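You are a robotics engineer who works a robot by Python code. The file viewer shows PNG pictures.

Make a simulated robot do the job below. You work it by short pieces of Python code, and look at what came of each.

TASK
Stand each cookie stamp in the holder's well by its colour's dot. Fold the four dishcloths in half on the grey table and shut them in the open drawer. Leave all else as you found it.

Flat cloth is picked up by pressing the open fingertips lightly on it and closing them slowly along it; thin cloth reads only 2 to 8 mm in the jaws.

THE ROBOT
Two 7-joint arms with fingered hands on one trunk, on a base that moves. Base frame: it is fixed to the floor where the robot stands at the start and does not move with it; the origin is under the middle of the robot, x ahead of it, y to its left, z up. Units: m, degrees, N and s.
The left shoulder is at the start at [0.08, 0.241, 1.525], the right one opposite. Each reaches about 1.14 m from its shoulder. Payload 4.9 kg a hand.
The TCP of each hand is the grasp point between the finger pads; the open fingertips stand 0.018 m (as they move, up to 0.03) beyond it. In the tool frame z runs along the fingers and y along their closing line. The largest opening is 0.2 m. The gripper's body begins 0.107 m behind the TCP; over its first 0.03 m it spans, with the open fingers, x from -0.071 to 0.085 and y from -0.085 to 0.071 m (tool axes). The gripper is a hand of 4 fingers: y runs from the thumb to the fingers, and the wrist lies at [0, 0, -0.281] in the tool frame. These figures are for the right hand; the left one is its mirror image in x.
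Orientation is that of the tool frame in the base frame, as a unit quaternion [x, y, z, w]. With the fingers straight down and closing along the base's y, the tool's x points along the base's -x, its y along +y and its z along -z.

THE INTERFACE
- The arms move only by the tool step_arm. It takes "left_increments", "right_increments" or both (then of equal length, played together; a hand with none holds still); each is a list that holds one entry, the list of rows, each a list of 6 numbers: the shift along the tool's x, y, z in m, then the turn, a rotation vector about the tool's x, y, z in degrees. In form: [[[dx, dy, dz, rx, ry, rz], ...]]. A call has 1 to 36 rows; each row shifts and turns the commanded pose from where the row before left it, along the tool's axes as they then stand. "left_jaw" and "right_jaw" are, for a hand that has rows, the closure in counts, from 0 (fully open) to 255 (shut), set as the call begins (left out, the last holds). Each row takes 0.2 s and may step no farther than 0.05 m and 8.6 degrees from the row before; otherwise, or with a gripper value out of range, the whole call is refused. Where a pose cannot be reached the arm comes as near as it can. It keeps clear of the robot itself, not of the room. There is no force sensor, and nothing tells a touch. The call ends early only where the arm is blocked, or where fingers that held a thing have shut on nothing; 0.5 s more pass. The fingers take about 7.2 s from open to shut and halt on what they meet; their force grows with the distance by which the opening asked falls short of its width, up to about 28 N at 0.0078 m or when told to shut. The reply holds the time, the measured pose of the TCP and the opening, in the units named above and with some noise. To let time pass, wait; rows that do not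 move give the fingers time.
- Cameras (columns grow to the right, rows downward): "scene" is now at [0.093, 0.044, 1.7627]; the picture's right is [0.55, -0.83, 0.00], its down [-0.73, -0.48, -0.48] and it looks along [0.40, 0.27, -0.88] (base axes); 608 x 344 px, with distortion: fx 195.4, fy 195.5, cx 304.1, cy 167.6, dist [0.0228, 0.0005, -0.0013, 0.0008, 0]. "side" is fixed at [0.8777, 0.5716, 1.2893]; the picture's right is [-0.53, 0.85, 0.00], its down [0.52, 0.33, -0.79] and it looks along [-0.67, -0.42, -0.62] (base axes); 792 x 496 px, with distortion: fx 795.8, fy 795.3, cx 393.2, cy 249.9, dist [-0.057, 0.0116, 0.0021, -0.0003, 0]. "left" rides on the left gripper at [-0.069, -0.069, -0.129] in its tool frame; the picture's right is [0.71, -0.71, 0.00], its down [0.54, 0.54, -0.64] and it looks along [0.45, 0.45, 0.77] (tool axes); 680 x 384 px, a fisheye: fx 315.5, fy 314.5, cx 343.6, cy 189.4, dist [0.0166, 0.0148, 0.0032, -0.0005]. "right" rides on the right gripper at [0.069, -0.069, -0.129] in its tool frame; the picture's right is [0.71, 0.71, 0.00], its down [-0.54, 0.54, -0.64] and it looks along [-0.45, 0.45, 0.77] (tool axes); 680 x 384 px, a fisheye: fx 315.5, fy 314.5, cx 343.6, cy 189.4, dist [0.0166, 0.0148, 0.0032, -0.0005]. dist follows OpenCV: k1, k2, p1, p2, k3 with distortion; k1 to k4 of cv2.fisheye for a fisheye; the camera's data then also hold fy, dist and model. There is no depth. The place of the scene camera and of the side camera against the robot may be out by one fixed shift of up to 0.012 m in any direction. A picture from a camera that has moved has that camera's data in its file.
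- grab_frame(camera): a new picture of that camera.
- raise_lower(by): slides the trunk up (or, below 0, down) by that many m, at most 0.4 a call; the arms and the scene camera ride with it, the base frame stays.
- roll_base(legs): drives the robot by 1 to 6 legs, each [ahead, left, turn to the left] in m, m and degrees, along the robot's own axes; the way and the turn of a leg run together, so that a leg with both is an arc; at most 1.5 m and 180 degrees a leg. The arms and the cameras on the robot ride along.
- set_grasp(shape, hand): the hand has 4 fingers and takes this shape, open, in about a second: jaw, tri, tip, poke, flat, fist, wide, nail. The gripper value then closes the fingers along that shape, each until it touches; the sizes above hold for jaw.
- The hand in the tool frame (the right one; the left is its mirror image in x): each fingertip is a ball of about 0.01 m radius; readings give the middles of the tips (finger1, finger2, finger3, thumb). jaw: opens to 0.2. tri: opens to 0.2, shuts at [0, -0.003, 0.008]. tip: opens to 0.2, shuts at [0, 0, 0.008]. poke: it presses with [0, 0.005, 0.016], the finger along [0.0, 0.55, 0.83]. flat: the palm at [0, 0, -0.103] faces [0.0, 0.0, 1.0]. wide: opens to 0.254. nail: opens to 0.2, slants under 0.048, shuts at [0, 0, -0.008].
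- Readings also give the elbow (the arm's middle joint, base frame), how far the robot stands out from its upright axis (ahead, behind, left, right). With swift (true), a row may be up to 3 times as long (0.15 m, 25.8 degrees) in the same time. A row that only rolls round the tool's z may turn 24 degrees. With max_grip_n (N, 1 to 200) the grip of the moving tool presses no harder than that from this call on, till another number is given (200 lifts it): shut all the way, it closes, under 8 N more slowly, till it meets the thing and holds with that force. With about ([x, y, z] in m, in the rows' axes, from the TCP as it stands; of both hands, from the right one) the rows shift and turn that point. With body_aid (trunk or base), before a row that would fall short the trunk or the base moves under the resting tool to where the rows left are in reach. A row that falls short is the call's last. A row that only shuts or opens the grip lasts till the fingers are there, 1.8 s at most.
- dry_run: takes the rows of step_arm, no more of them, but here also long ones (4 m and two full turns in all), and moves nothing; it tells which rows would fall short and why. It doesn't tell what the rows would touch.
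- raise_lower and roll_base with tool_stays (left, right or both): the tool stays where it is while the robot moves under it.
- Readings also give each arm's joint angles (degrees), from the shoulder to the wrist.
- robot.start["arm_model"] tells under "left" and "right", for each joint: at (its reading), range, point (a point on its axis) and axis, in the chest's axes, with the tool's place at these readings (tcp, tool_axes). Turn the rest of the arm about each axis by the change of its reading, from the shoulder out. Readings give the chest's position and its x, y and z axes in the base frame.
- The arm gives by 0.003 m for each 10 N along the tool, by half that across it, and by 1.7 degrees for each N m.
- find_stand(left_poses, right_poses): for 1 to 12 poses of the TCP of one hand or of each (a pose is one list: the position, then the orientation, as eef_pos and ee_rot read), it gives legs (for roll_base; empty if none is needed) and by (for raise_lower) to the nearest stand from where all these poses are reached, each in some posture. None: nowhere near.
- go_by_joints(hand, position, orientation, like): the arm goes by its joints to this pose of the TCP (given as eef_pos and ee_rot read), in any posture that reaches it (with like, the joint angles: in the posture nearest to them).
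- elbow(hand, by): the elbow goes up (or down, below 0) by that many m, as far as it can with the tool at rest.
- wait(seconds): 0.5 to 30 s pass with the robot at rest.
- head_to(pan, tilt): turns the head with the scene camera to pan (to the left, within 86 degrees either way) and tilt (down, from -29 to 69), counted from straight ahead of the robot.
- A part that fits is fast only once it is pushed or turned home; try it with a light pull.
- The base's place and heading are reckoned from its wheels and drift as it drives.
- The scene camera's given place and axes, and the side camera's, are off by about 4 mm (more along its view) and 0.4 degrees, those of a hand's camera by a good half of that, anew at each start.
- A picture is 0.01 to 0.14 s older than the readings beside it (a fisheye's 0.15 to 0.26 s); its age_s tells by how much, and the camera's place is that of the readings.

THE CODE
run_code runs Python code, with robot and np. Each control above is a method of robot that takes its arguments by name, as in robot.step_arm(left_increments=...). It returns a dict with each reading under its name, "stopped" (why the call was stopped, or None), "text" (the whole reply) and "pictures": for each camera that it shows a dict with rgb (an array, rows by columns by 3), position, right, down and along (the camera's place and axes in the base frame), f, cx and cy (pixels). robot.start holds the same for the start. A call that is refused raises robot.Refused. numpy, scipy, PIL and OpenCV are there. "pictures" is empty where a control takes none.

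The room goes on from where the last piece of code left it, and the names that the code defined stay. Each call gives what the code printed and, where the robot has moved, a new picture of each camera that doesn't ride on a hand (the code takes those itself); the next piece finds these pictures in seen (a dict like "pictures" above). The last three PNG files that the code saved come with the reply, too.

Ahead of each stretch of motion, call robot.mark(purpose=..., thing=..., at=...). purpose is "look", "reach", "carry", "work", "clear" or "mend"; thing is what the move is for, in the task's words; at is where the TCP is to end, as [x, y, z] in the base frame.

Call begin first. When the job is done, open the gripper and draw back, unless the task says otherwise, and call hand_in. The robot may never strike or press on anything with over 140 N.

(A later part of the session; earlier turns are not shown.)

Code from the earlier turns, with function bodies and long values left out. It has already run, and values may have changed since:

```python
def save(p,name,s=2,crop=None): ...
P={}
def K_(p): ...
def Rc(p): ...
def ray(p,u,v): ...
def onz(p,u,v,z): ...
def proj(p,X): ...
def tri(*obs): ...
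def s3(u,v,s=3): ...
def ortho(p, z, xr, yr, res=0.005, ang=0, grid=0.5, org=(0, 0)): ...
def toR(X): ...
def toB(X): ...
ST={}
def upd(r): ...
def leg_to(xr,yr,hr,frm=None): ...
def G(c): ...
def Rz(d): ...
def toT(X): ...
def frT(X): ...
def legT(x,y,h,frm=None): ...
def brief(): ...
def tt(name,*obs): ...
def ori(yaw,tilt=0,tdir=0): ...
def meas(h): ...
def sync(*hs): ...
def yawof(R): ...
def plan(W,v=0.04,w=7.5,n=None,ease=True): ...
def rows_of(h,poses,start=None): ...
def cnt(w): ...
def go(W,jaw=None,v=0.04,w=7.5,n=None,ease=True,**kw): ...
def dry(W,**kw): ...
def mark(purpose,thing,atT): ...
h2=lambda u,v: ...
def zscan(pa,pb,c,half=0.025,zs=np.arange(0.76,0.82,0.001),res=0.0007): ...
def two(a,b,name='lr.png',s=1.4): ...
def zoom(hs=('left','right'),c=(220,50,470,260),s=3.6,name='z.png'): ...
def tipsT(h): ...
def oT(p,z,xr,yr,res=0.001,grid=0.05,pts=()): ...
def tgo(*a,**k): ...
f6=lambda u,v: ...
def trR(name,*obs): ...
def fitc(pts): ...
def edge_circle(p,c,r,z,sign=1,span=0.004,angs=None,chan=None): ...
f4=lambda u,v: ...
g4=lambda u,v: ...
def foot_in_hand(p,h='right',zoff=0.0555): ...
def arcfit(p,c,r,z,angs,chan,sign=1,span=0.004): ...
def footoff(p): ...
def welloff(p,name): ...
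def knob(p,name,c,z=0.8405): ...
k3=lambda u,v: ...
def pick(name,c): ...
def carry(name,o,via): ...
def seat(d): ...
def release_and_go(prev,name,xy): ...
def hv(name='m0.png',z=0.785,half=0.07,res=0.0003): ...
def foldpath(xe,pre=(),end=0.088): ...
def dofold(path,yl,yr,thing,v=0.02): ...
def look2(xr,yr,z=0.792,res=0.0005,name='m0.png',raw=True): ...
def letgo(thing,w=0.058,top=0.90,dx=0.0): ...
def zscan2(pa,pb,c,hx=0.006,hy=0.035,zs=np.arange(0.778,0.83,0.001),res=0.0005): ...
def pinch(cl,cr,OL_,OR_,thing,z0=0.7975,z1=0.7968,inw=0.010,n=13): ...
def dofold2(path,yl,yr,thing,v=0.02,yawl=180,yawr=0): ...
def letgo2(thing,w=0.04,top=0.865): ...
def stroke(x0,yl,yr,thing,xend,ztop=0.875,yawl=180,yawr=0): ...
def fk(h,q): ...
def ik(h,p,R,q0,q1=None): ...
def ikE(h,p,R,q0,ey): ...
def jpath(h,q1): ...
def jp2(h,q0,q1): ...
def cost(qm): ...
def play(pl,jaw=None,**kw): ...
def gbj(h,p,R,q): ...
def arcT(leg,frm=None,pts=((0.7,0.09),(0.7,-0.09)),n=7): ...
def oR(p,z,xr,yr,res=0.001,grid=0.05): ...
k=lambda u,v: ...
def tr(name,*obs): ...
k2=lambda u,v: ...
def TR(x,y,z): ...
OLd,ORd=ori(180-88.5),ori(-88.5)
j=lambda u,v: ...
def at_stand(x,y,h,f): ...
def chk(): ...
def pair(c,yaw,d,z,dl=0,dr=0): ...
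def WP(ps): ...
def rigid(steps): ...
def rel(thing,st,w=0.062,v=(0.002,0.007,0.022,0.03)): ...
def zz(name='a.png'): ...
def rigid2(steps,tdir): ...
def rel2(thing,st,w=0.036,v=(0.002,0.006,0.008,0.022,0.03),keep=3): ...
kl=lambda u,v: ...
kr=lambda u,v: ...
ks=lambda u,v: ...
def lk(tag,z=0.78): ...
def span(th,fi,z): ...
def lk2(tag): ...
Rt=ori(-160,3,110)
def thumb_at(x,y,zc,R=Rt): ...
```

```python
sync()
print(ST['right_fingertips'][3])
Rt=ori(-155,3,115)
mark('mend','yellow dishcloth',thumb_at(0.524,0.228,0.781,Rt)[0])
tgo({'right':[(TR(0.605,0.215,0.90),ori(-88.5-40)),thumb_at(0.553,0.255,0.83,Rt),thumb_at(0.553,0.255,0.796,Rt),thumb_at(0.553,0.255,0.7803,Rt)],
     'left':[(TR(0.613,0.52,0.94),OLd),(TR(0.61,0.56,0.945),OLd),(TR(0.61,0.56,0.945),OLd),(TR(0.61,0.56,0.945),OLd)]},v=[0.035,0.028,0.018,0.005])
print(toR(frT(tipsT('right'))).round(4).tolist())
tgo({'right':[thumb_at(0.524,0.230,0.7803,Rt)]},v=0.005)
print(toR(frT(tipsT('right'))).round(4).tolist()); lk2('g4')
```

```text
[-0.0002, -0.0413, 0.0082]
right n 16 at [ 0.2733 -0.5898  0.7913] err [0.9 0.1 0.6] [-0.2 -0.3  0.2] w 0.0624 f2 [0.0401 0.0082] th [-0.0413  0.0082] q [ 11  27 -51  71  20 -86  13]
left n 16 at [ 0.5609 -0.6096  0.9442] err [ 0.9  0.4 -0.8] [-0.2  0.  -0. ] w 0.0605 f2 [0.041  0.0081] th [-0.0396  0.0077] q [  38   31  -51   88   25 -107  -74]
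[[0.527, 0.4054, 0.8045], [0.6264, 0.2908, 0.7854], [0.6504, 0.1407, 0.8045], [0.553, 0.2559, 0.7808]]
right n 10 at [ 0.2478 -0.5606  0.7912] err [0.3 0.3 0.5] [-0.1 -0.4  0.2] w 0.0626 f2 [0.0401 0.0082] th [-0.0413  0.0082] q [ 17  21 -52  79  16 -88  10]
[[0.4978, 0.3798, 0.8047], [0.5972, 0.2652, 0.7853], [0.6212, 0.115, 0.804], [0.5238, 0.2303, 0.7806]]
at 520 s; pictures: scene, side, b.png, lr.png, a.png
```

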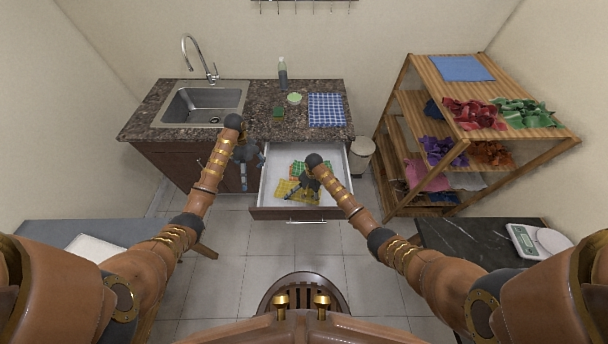

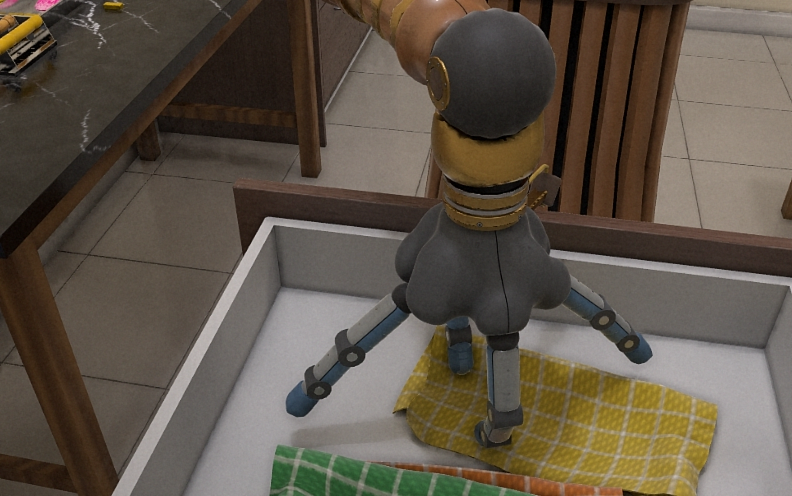

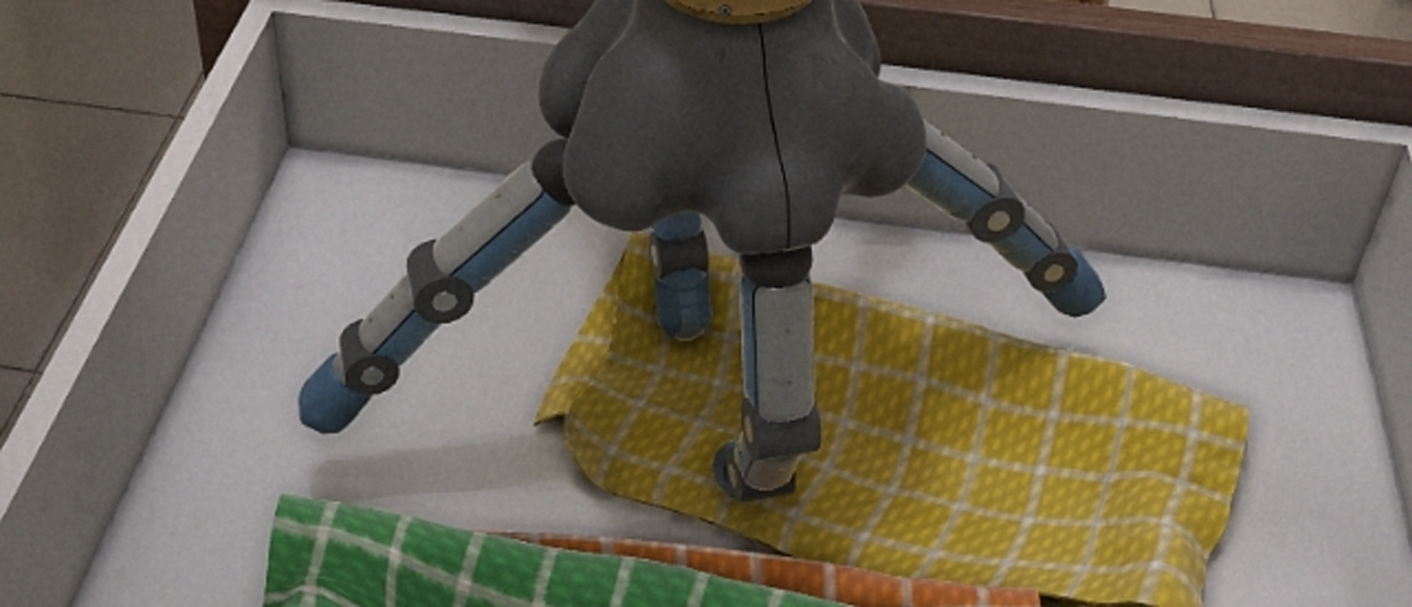

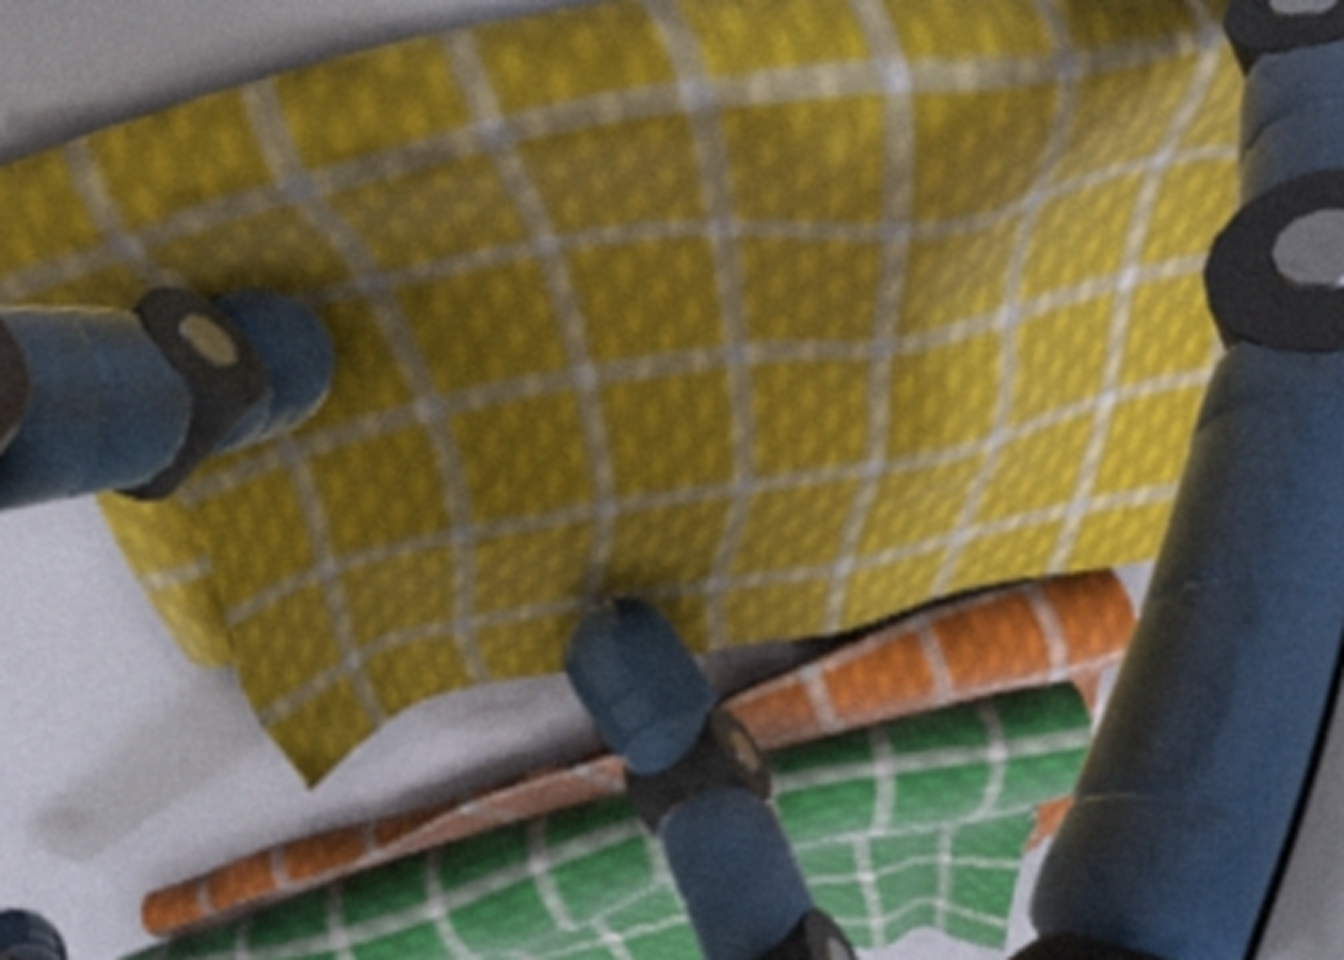

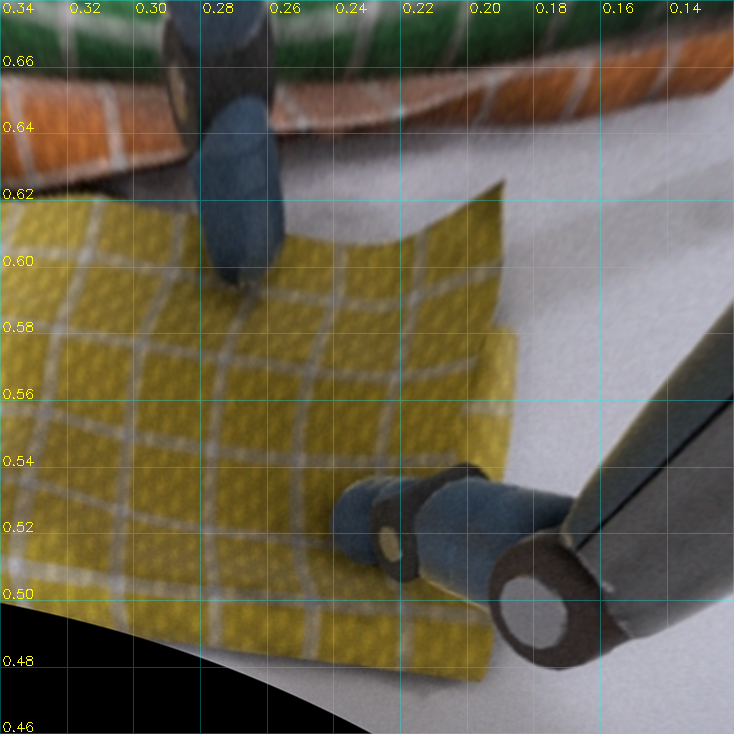

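```python
brief()
```

```text
left T [ 0.5609 -0.6096  0.9443] w 0.0605 tip q [37.8, 31.4, -51.2, 88.3, 25.2, -107.1, -74.1] elbT [ 0.64 -0.21  1.14]
right T [ 0.2478 -0.5606  0.7912] w 0.0626 tip q [17.2, 20.9, -51.6, 78.7, 15.9, -88.5, 10.5] elbT [ 0.01 -0.2   1.1 ]
base T [0.261 0.078] -87.5 chest z 1.5076 t 520.0
at 520 s; pictures: none, as the robot has not moved
```

```python
tp=tipsT('right')[3]; print(tp)
x,y=-tp[1],tp[0]
W={'right':[thumb_at(x,y,0.82,Rt),(TR(0.575,0.215,0.895),ori(-88.5-45)),(TR(0.62,0.17,0.935),ORd)],
   'left':[(TR(0.61,0.56,0.945),OLd),(TR(0.613,0.50,0.94),OLd),(TR(0.615,0.40,0.935),OLd)]}
dry(W,v=[0.012,0.03,0.035])
```

```text
[ 0.2303 -0.5238  0.7806]
14 every row is in reach
left fingertips at the last pose, as now bent (base frame): [[0.291, 0.54, 0.947], [0.442, 0.56, 0.927], [0.56, 0.655, 0.949], [0.41, 0.635, 0.927]]
right fingertips at the last pose, as now bent (base frame): [[0.38, 0.328, 0.947], [0.498, 0.422, 0.927], [0.648, 0.443, 0.949], [0.53, 0.348, 0.927]]
at 520 s; pictures: scene, side
```

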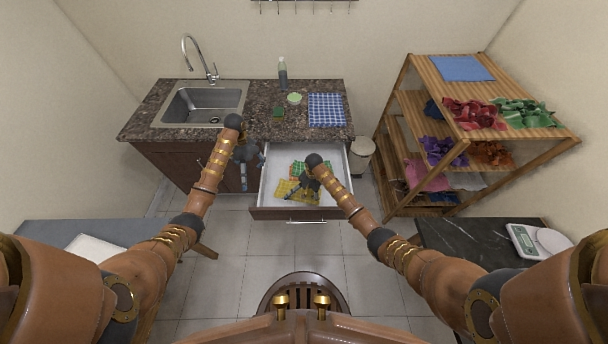

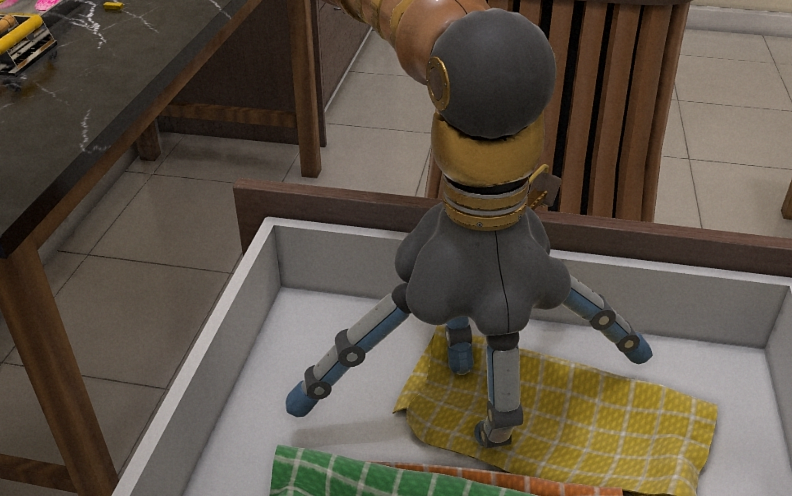

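```python
mark('clear','yellow dishcloth',W['right'][-1][0]); tgo(W,v=[0.012,0.03,0.035])
lk('q1')
lg=legT(0.65,0.58,1.5); print(lg); print(arcT(lg,pts=((0.7,0.115),(0.7,-0.115)),n=9))
```

```text
right n 14 at [ 0.1698 -0.6193  0.9349] err [-0.2  0.7 -0.1] [ 0.1 -0.4  0.3] w 0.0626 f2 [0.0401 0.0082] th [-0.0413  0.0082] q [  29   36  -62   87   32 -103  -53]
left n 14 at [ 0.3995 -0.6146  0.9351] err [-0.5  0.4  0.1] [-0.2  0.  -0. ] w 0.0605 f2 [0.041  0.0081] th [-0.0396  0.0077] q [  22   33  -52   85   26 -105  -59]
[-0.06358628633652796, 0.7008055262918726, 89.0]
[[  0.26   0.08 -87.5    0.41  -0.62   0.18  -0.63]
 [  0.35   0.1  -76.38   0.62  -0.55   0.4   -0.61]
 [  0.43   0.13 -65.25   0.82  -0.45   0.61  -0.55]
 [  0.5    0.19 -54.13   1.    -0.31   0.81  -0.45]
 [  0.56   0.25 -43.     1.15  -0.14   0.99  -0.31]
 [  0.6    0.32 -31.88   1.26   0.05   1.14  -0.14]
 [  0.64   0.41 -20.75   1.33   0.27   1.25   0.05]
 [  0.65   0.49  -9.62   1.36   0.49   1.32   0.26]
 [  0.65   0.58   1.5    1.35   0.71   1.35   0.48]]
at 524 s; pictures: scene, side, lr.png, b.png, a.png
```

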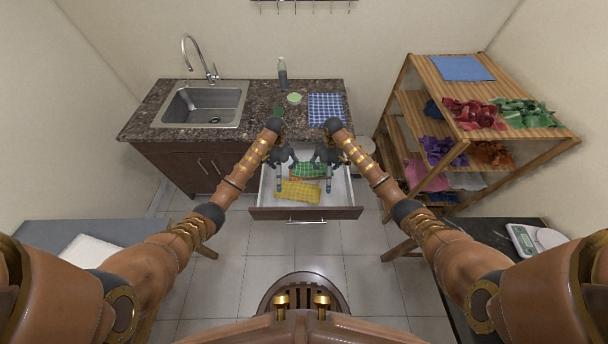

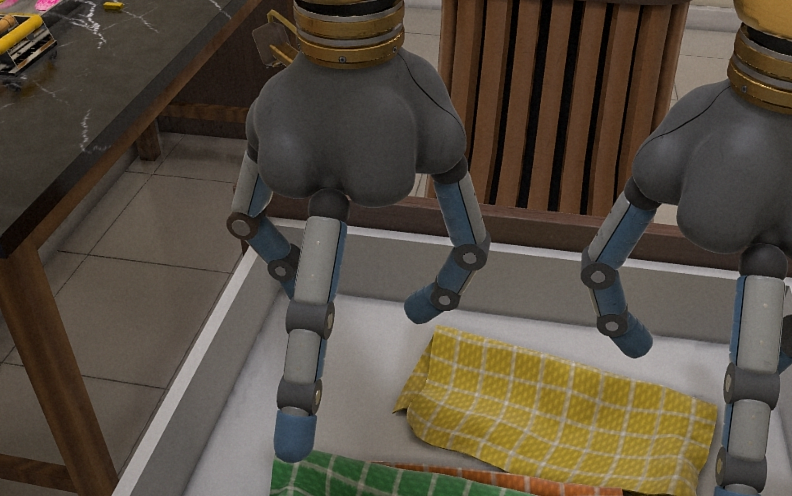

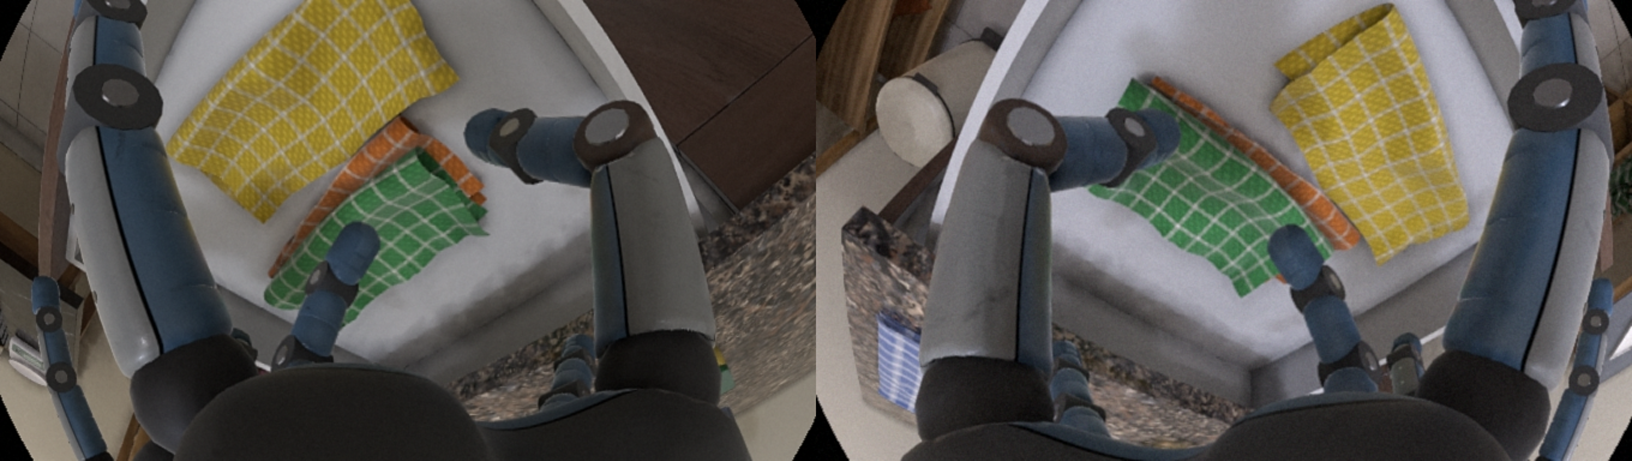

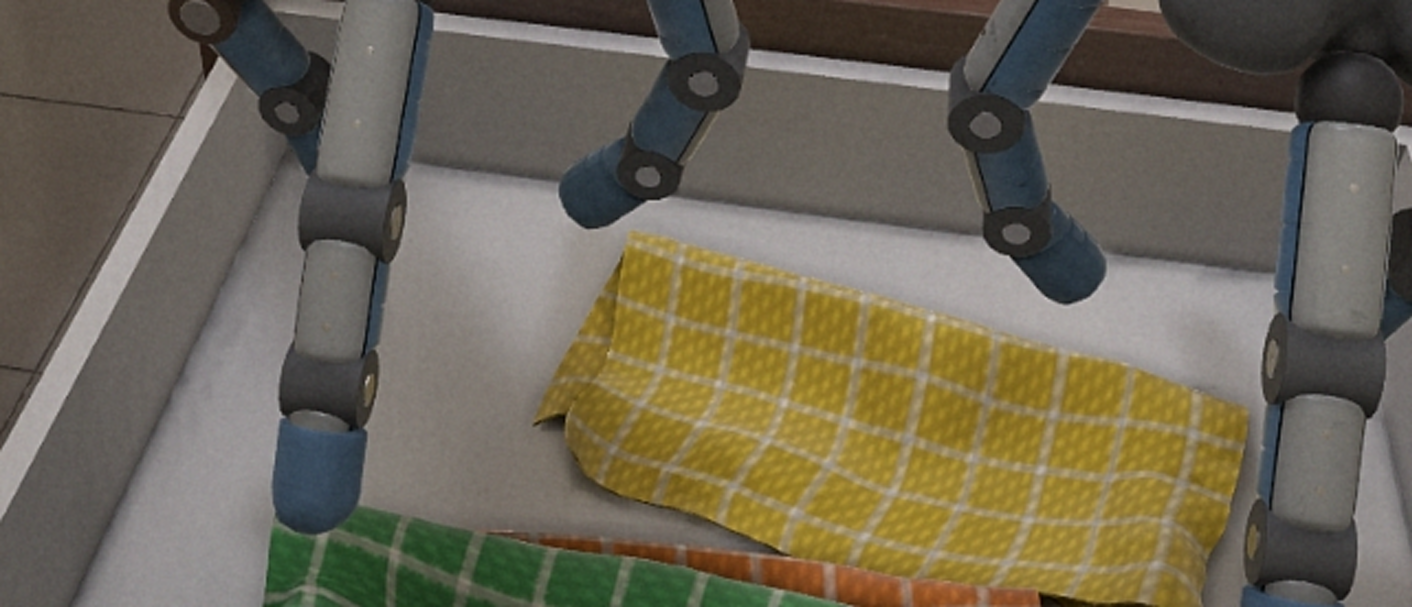

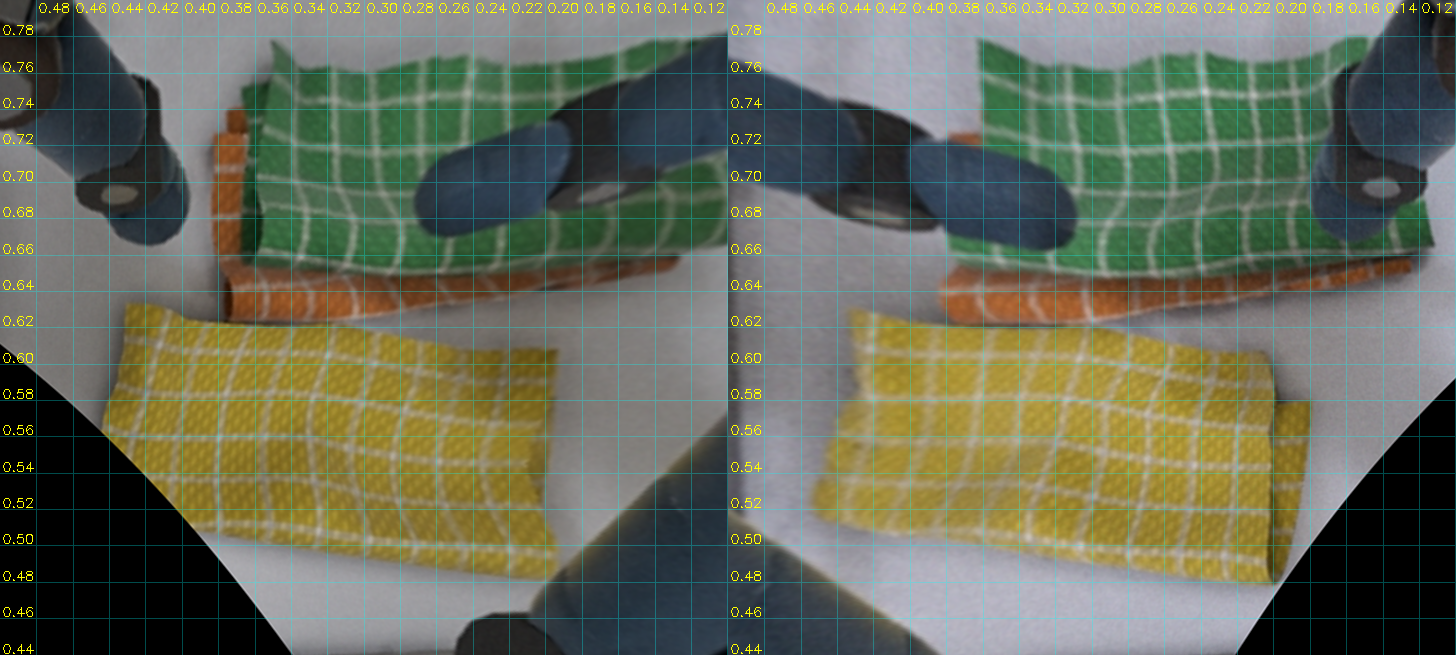

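```python
mark('reach','pink dishcloth',[1.35,0.48,0.935])
r=upd(robot.roll_base(legs=[lg])); sync(); brief()
look2((1.26,1.52),(0.40,0.76),z=0.79,res=0.0005)
```

```text
left T [1.3387 0.7022 0.9352] w 0.0605 tip q [22.4, 32.7, -51.8, 85.3, 26.0, -104.9, -59.1] elbT [0.97 0.9  1.15]
right T [1.3385 0.4723 0.9349] w 0.0626 tip q [29.0, 36.1, -62.2, 86.8, 32.4, -102.9, -53.1] elbT [0.99 0.24 1.16]
base T [0.643 0.576] 1.4 chest z 1.5081 t 528.1
at 528 s; pictures: scene, side, m0.png, lr.png
```

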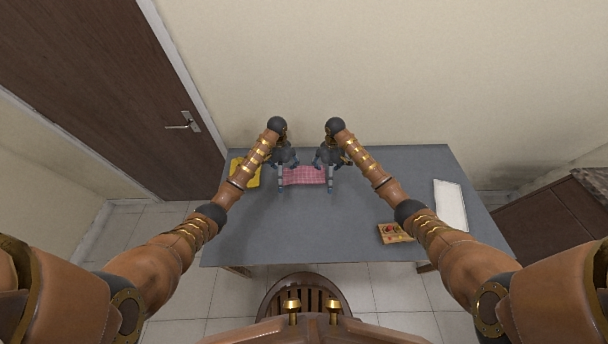

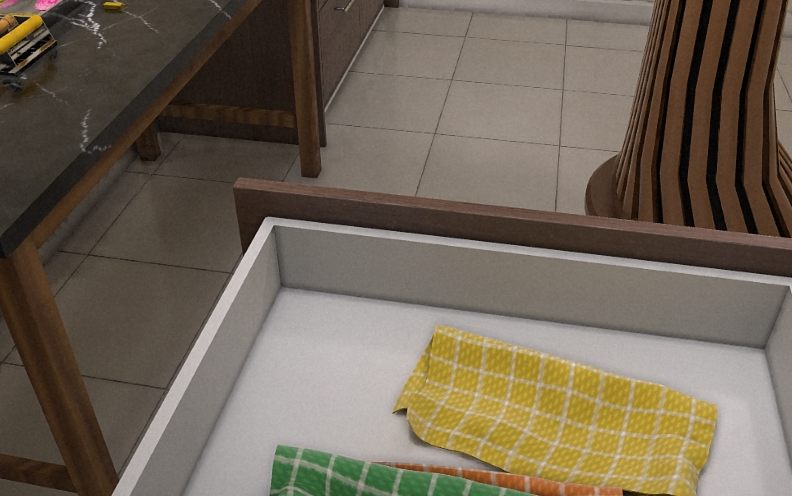

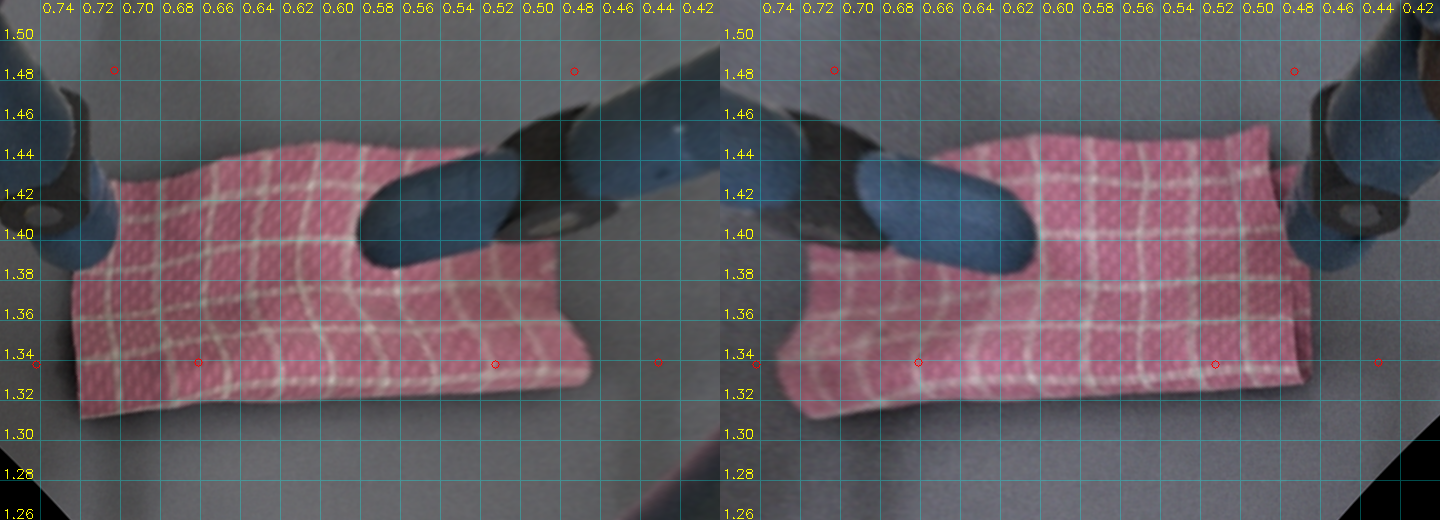

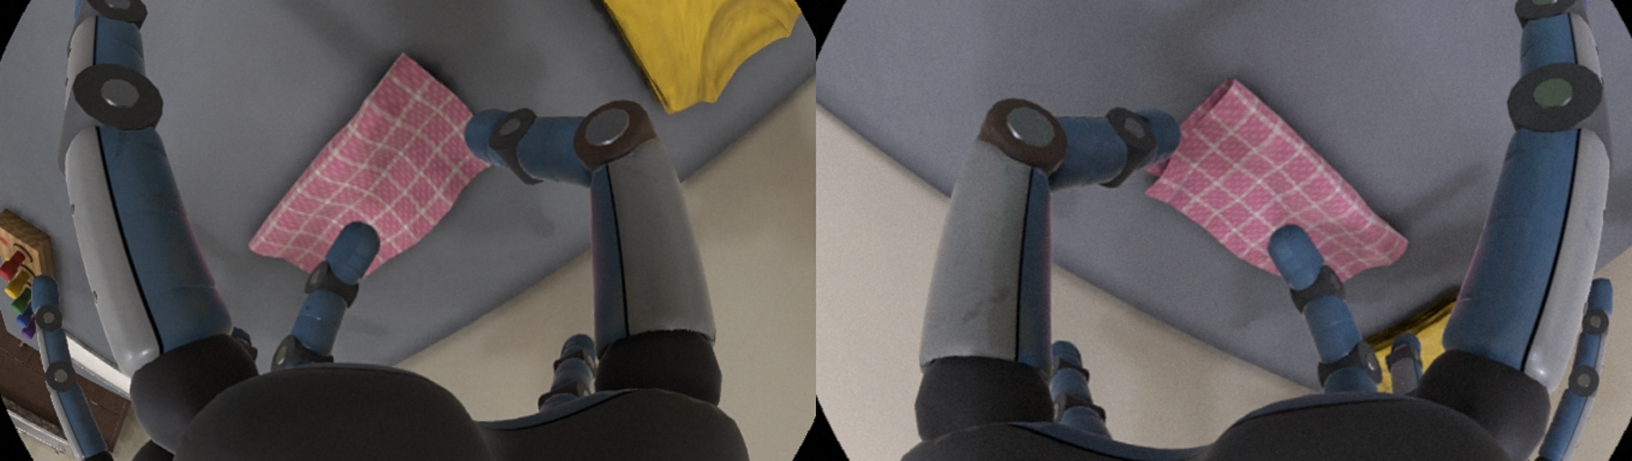

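```python
RL_=ori(181.5,2.5,91.5); RR_=ori(1.5,2.3,-88.5)
W={'left':[([1.39,0.697,0.895],RL_),([1.412,0.692,0.84],RL_)],'right':[([1.395,0.488,0.895],RR_),([1.42,0.497,0.84],RR_)]}
dry({'left':W['left']+[([1.412,0.692,0.795],RL_)],'right':W['right']+[([1.42,0.497,0.795],RR_)]})
mark('reach','pink dishcloth',W['right'][-1][0]); tgo(W,v=0.028,jaw={'left':0.063,'right':0.063})
look2((1.30,1.50),(0.42,0.76),z=0.786,res=0.00045)
```

```text
6 every row is in reach
left fingertips at the last pose, as now bent (base frame): [[-1.106, 0.925, 0.808], [-1.125, 1.076, 0.789], [-1.221, 1.194, 0.809], [-1.199, 1.044, 0.785]]
right fingertips at the last pose, as now bent (base frame): [[-0.927, 1.004, 0.808], [-1.021, 1.123, 0.789], [-1.04, 1.273, 0.81], [-0.946, 1.155, 0.786]]
left n 7 at [1.4123 0.6933 0.8397] err [ 0.3  1.3 -0.3] [-0.  -0.2 -0.2] w 0.0605 f2 [0.041  0.0081] th [-0.0396  0.0077] q [ 12  40 -48  57  30 -85 -64]
right n 7 at [1.4201 0.4977 0.8403] err [0.1 0.7 0.3] [-0.1 -0.  -0.3] w 0.0626 f2 [0.0401 0.0082] th [-0.0413  0.0082] q [ 14  43 -57  56  37 -83 -60]
at 530 s; pictures: scene, side, m0.png, lr.png
```

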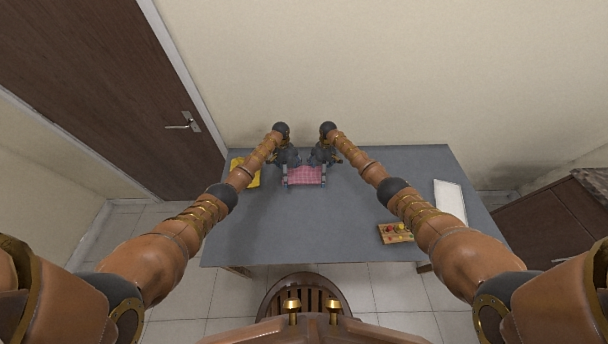

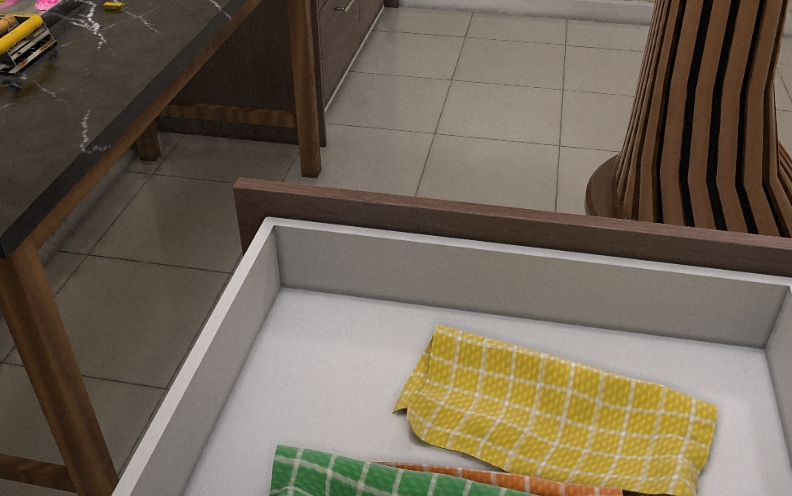

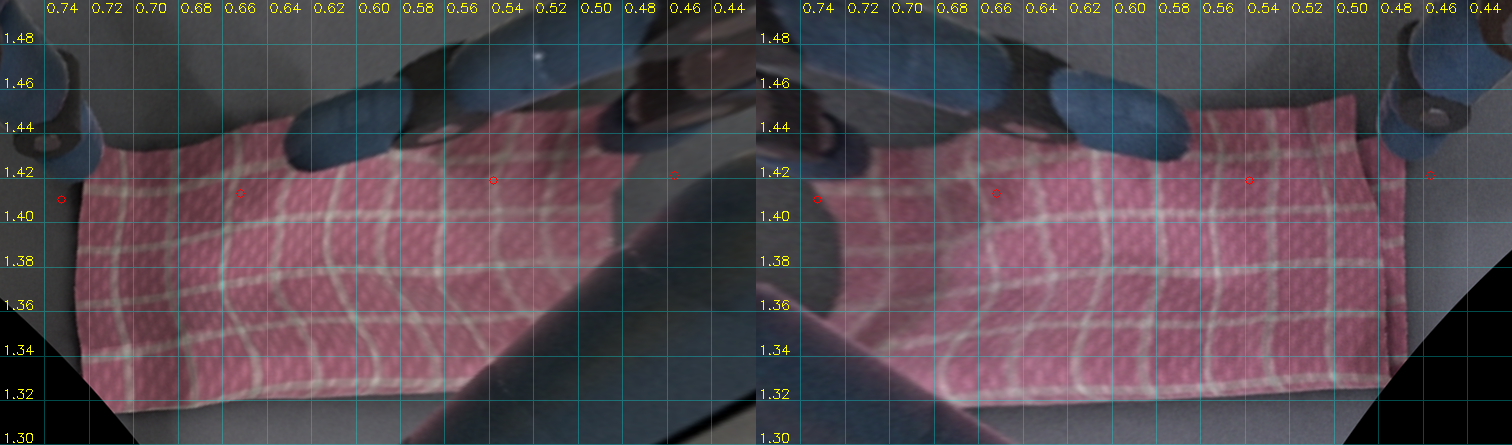

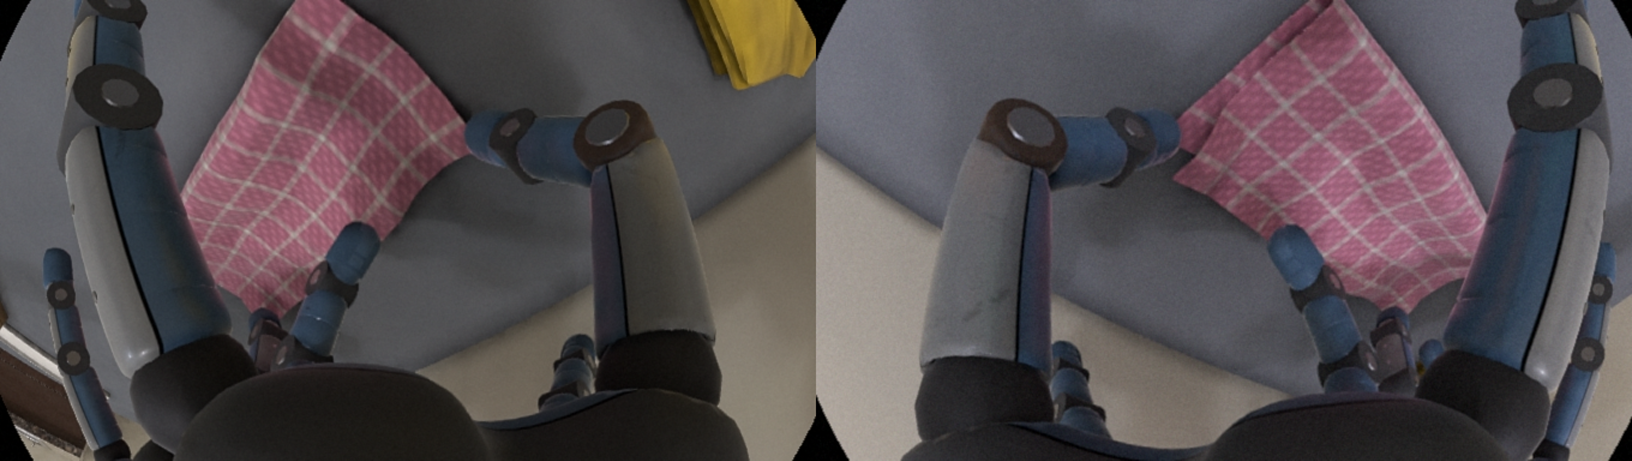

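```python
W={'left':[([1.413,0.691,0.7965],RL_)],'right':[([1.422,0.497,0.7965],RR_)]}
mark('reach','pink dishcloth',W['right'][-1][0]); tgo(W,v=0.014)
look2((1.34,1.48),(0.42,0.76),z=0.784,res=0.00045)
print(tipsT('left').round(4),tipsT('right').round(4))
```

```text
left n 5 at [1.4135 0.6928 0.8   ] err [0.5 1.8 3.5] [ 0.6 -0.2  0. ] w 0.0622 f2 [0.041  0.0081] th [-0.0396  0.0077] q [  8  41 -47  48  31 -79 -65]
right n 5 at [1.4226 0.4979 0.7998] err [0.6 0.9 3.3] [-0.6 -0.1 -0.3] w 0.0634 f2 [0.0401 0.0082] th [-0.0413  0.0082] q [ 10  44 -56  46  38 -77 -63]
[[1.2679 0.6899 0.8125]
 [1.4147 0.6515 0.7933]
 [1.5595 0.697  0.8147]
 [1.4117 0.7321 0.791 ]] [[1.2763 0.4946 0.8123]
 [1.4215 0.5382 0.7928]
 [1.5683 0.4996 0.8137]
 [1.4236 0.4569 0.7904]]
at 531 s; pictures: scene, side, m0.png, lr.png
```

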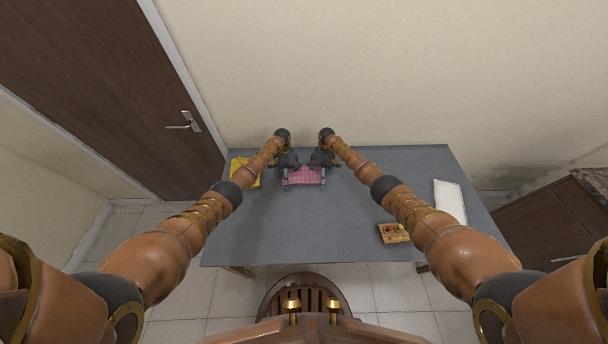

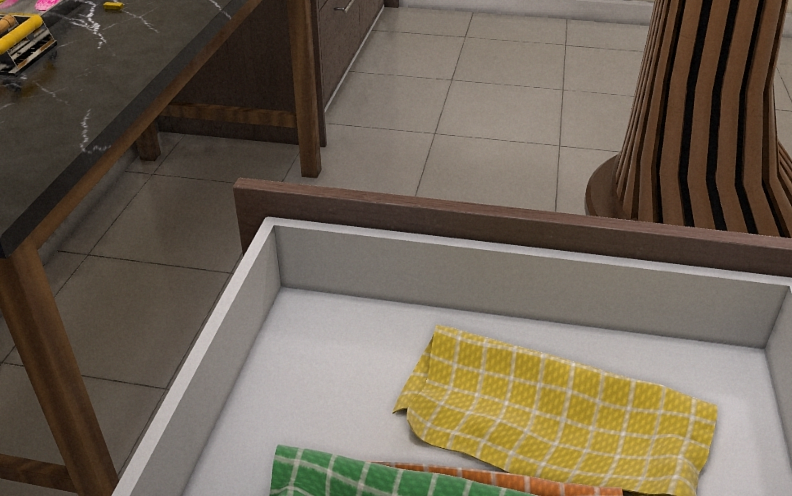

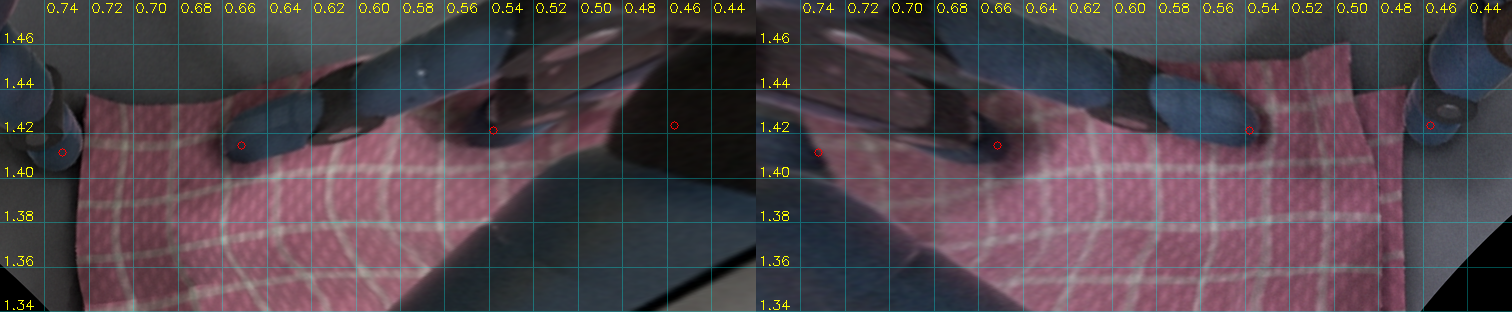

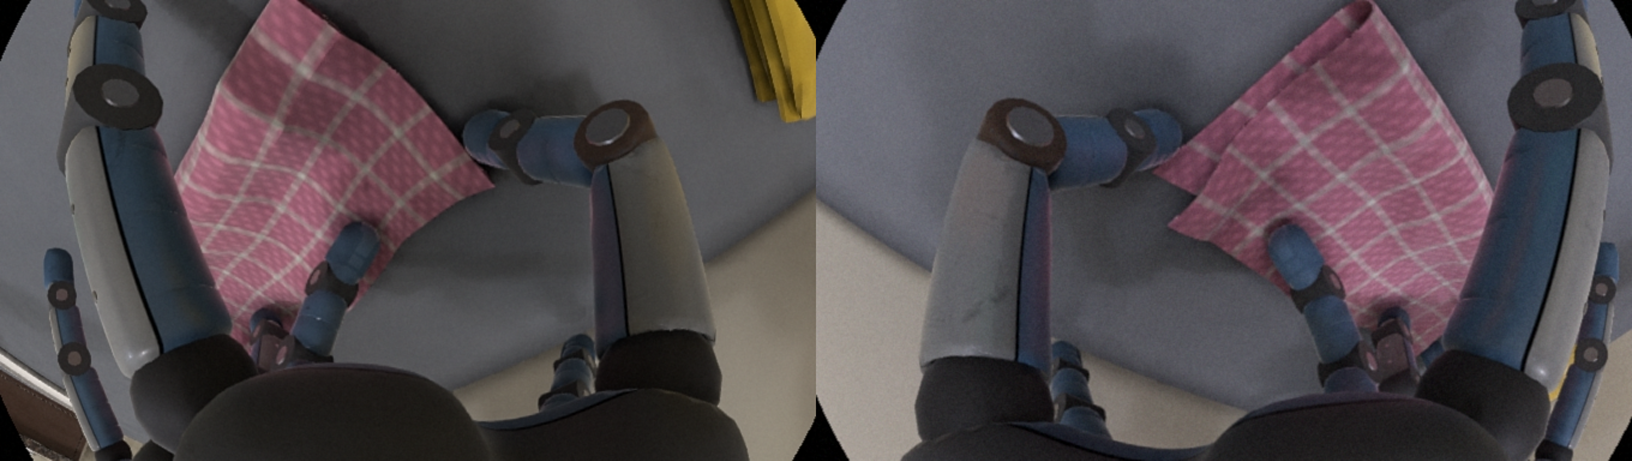

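```python
W={'left':[([1.413,0.684,0.7952],RL_)],'right':[([1.422,0.504,0.7952],RR_)]}
mark('reach','pink dishcloth',W['right'][-1][0]); tgo(W,n=14,ease=False,jaw={'left':0.0,'right':0.0})
zz('b.png')
W={'left':[([1.411,0.684,0.815],RL_),([1.405,0.684,0.842],RL_)],'right':[([1.42,0.504,0.815],RR_),([1.412,0.504,0.842],RR_)]}
mark('carry','pink dishcloth',W['right'][-1][0]); tgo(W,v=[0.008,0.012])
zz('a.png'); two(P['last_left'],P['last_right'],s=1.2)
```

```text
left n 14 at [1.4139 0.6859 0.7968] err [0.9 1.9 1.6] [-0.  -0.2  0. ] w 0.0134 f2 [0.0208 0.0054] th [0.0018 0.0043] q [  8  41 -47  48  31 -78 -65]
right n 14 at [1.4227 0.504  0.797 ] err [0.7 0.  1.8] [-0.2 -0.1 -0.3] w 0.0137 f2 [0.0219 0.0039] th [0.0034 0.0039] q [ 10  44 -55  46  38 -76 -63]
left n 7 at [1.4053 0.6851 0.8423] err [0.3 1.1 0.3] [-0.  -0.2  0. ] w 0.0134 f2 [0.0208 0.0054] th [0.0018 0.0043] q [ 12  39 -47  59  30 -86 -63]
right n 7 at [1.4118 0.5053 0.8426] err [-0.2  1.3  0.6] [-0.2 -0.1 -0.3] w 0.0137 f2 [0.0219 0.0039] th [0.0034 0.0039] q [ 15  43 -58  58  37 -84 -59]
at 539 s; pictures: scene, side, b.png, a.png, lr.png
```

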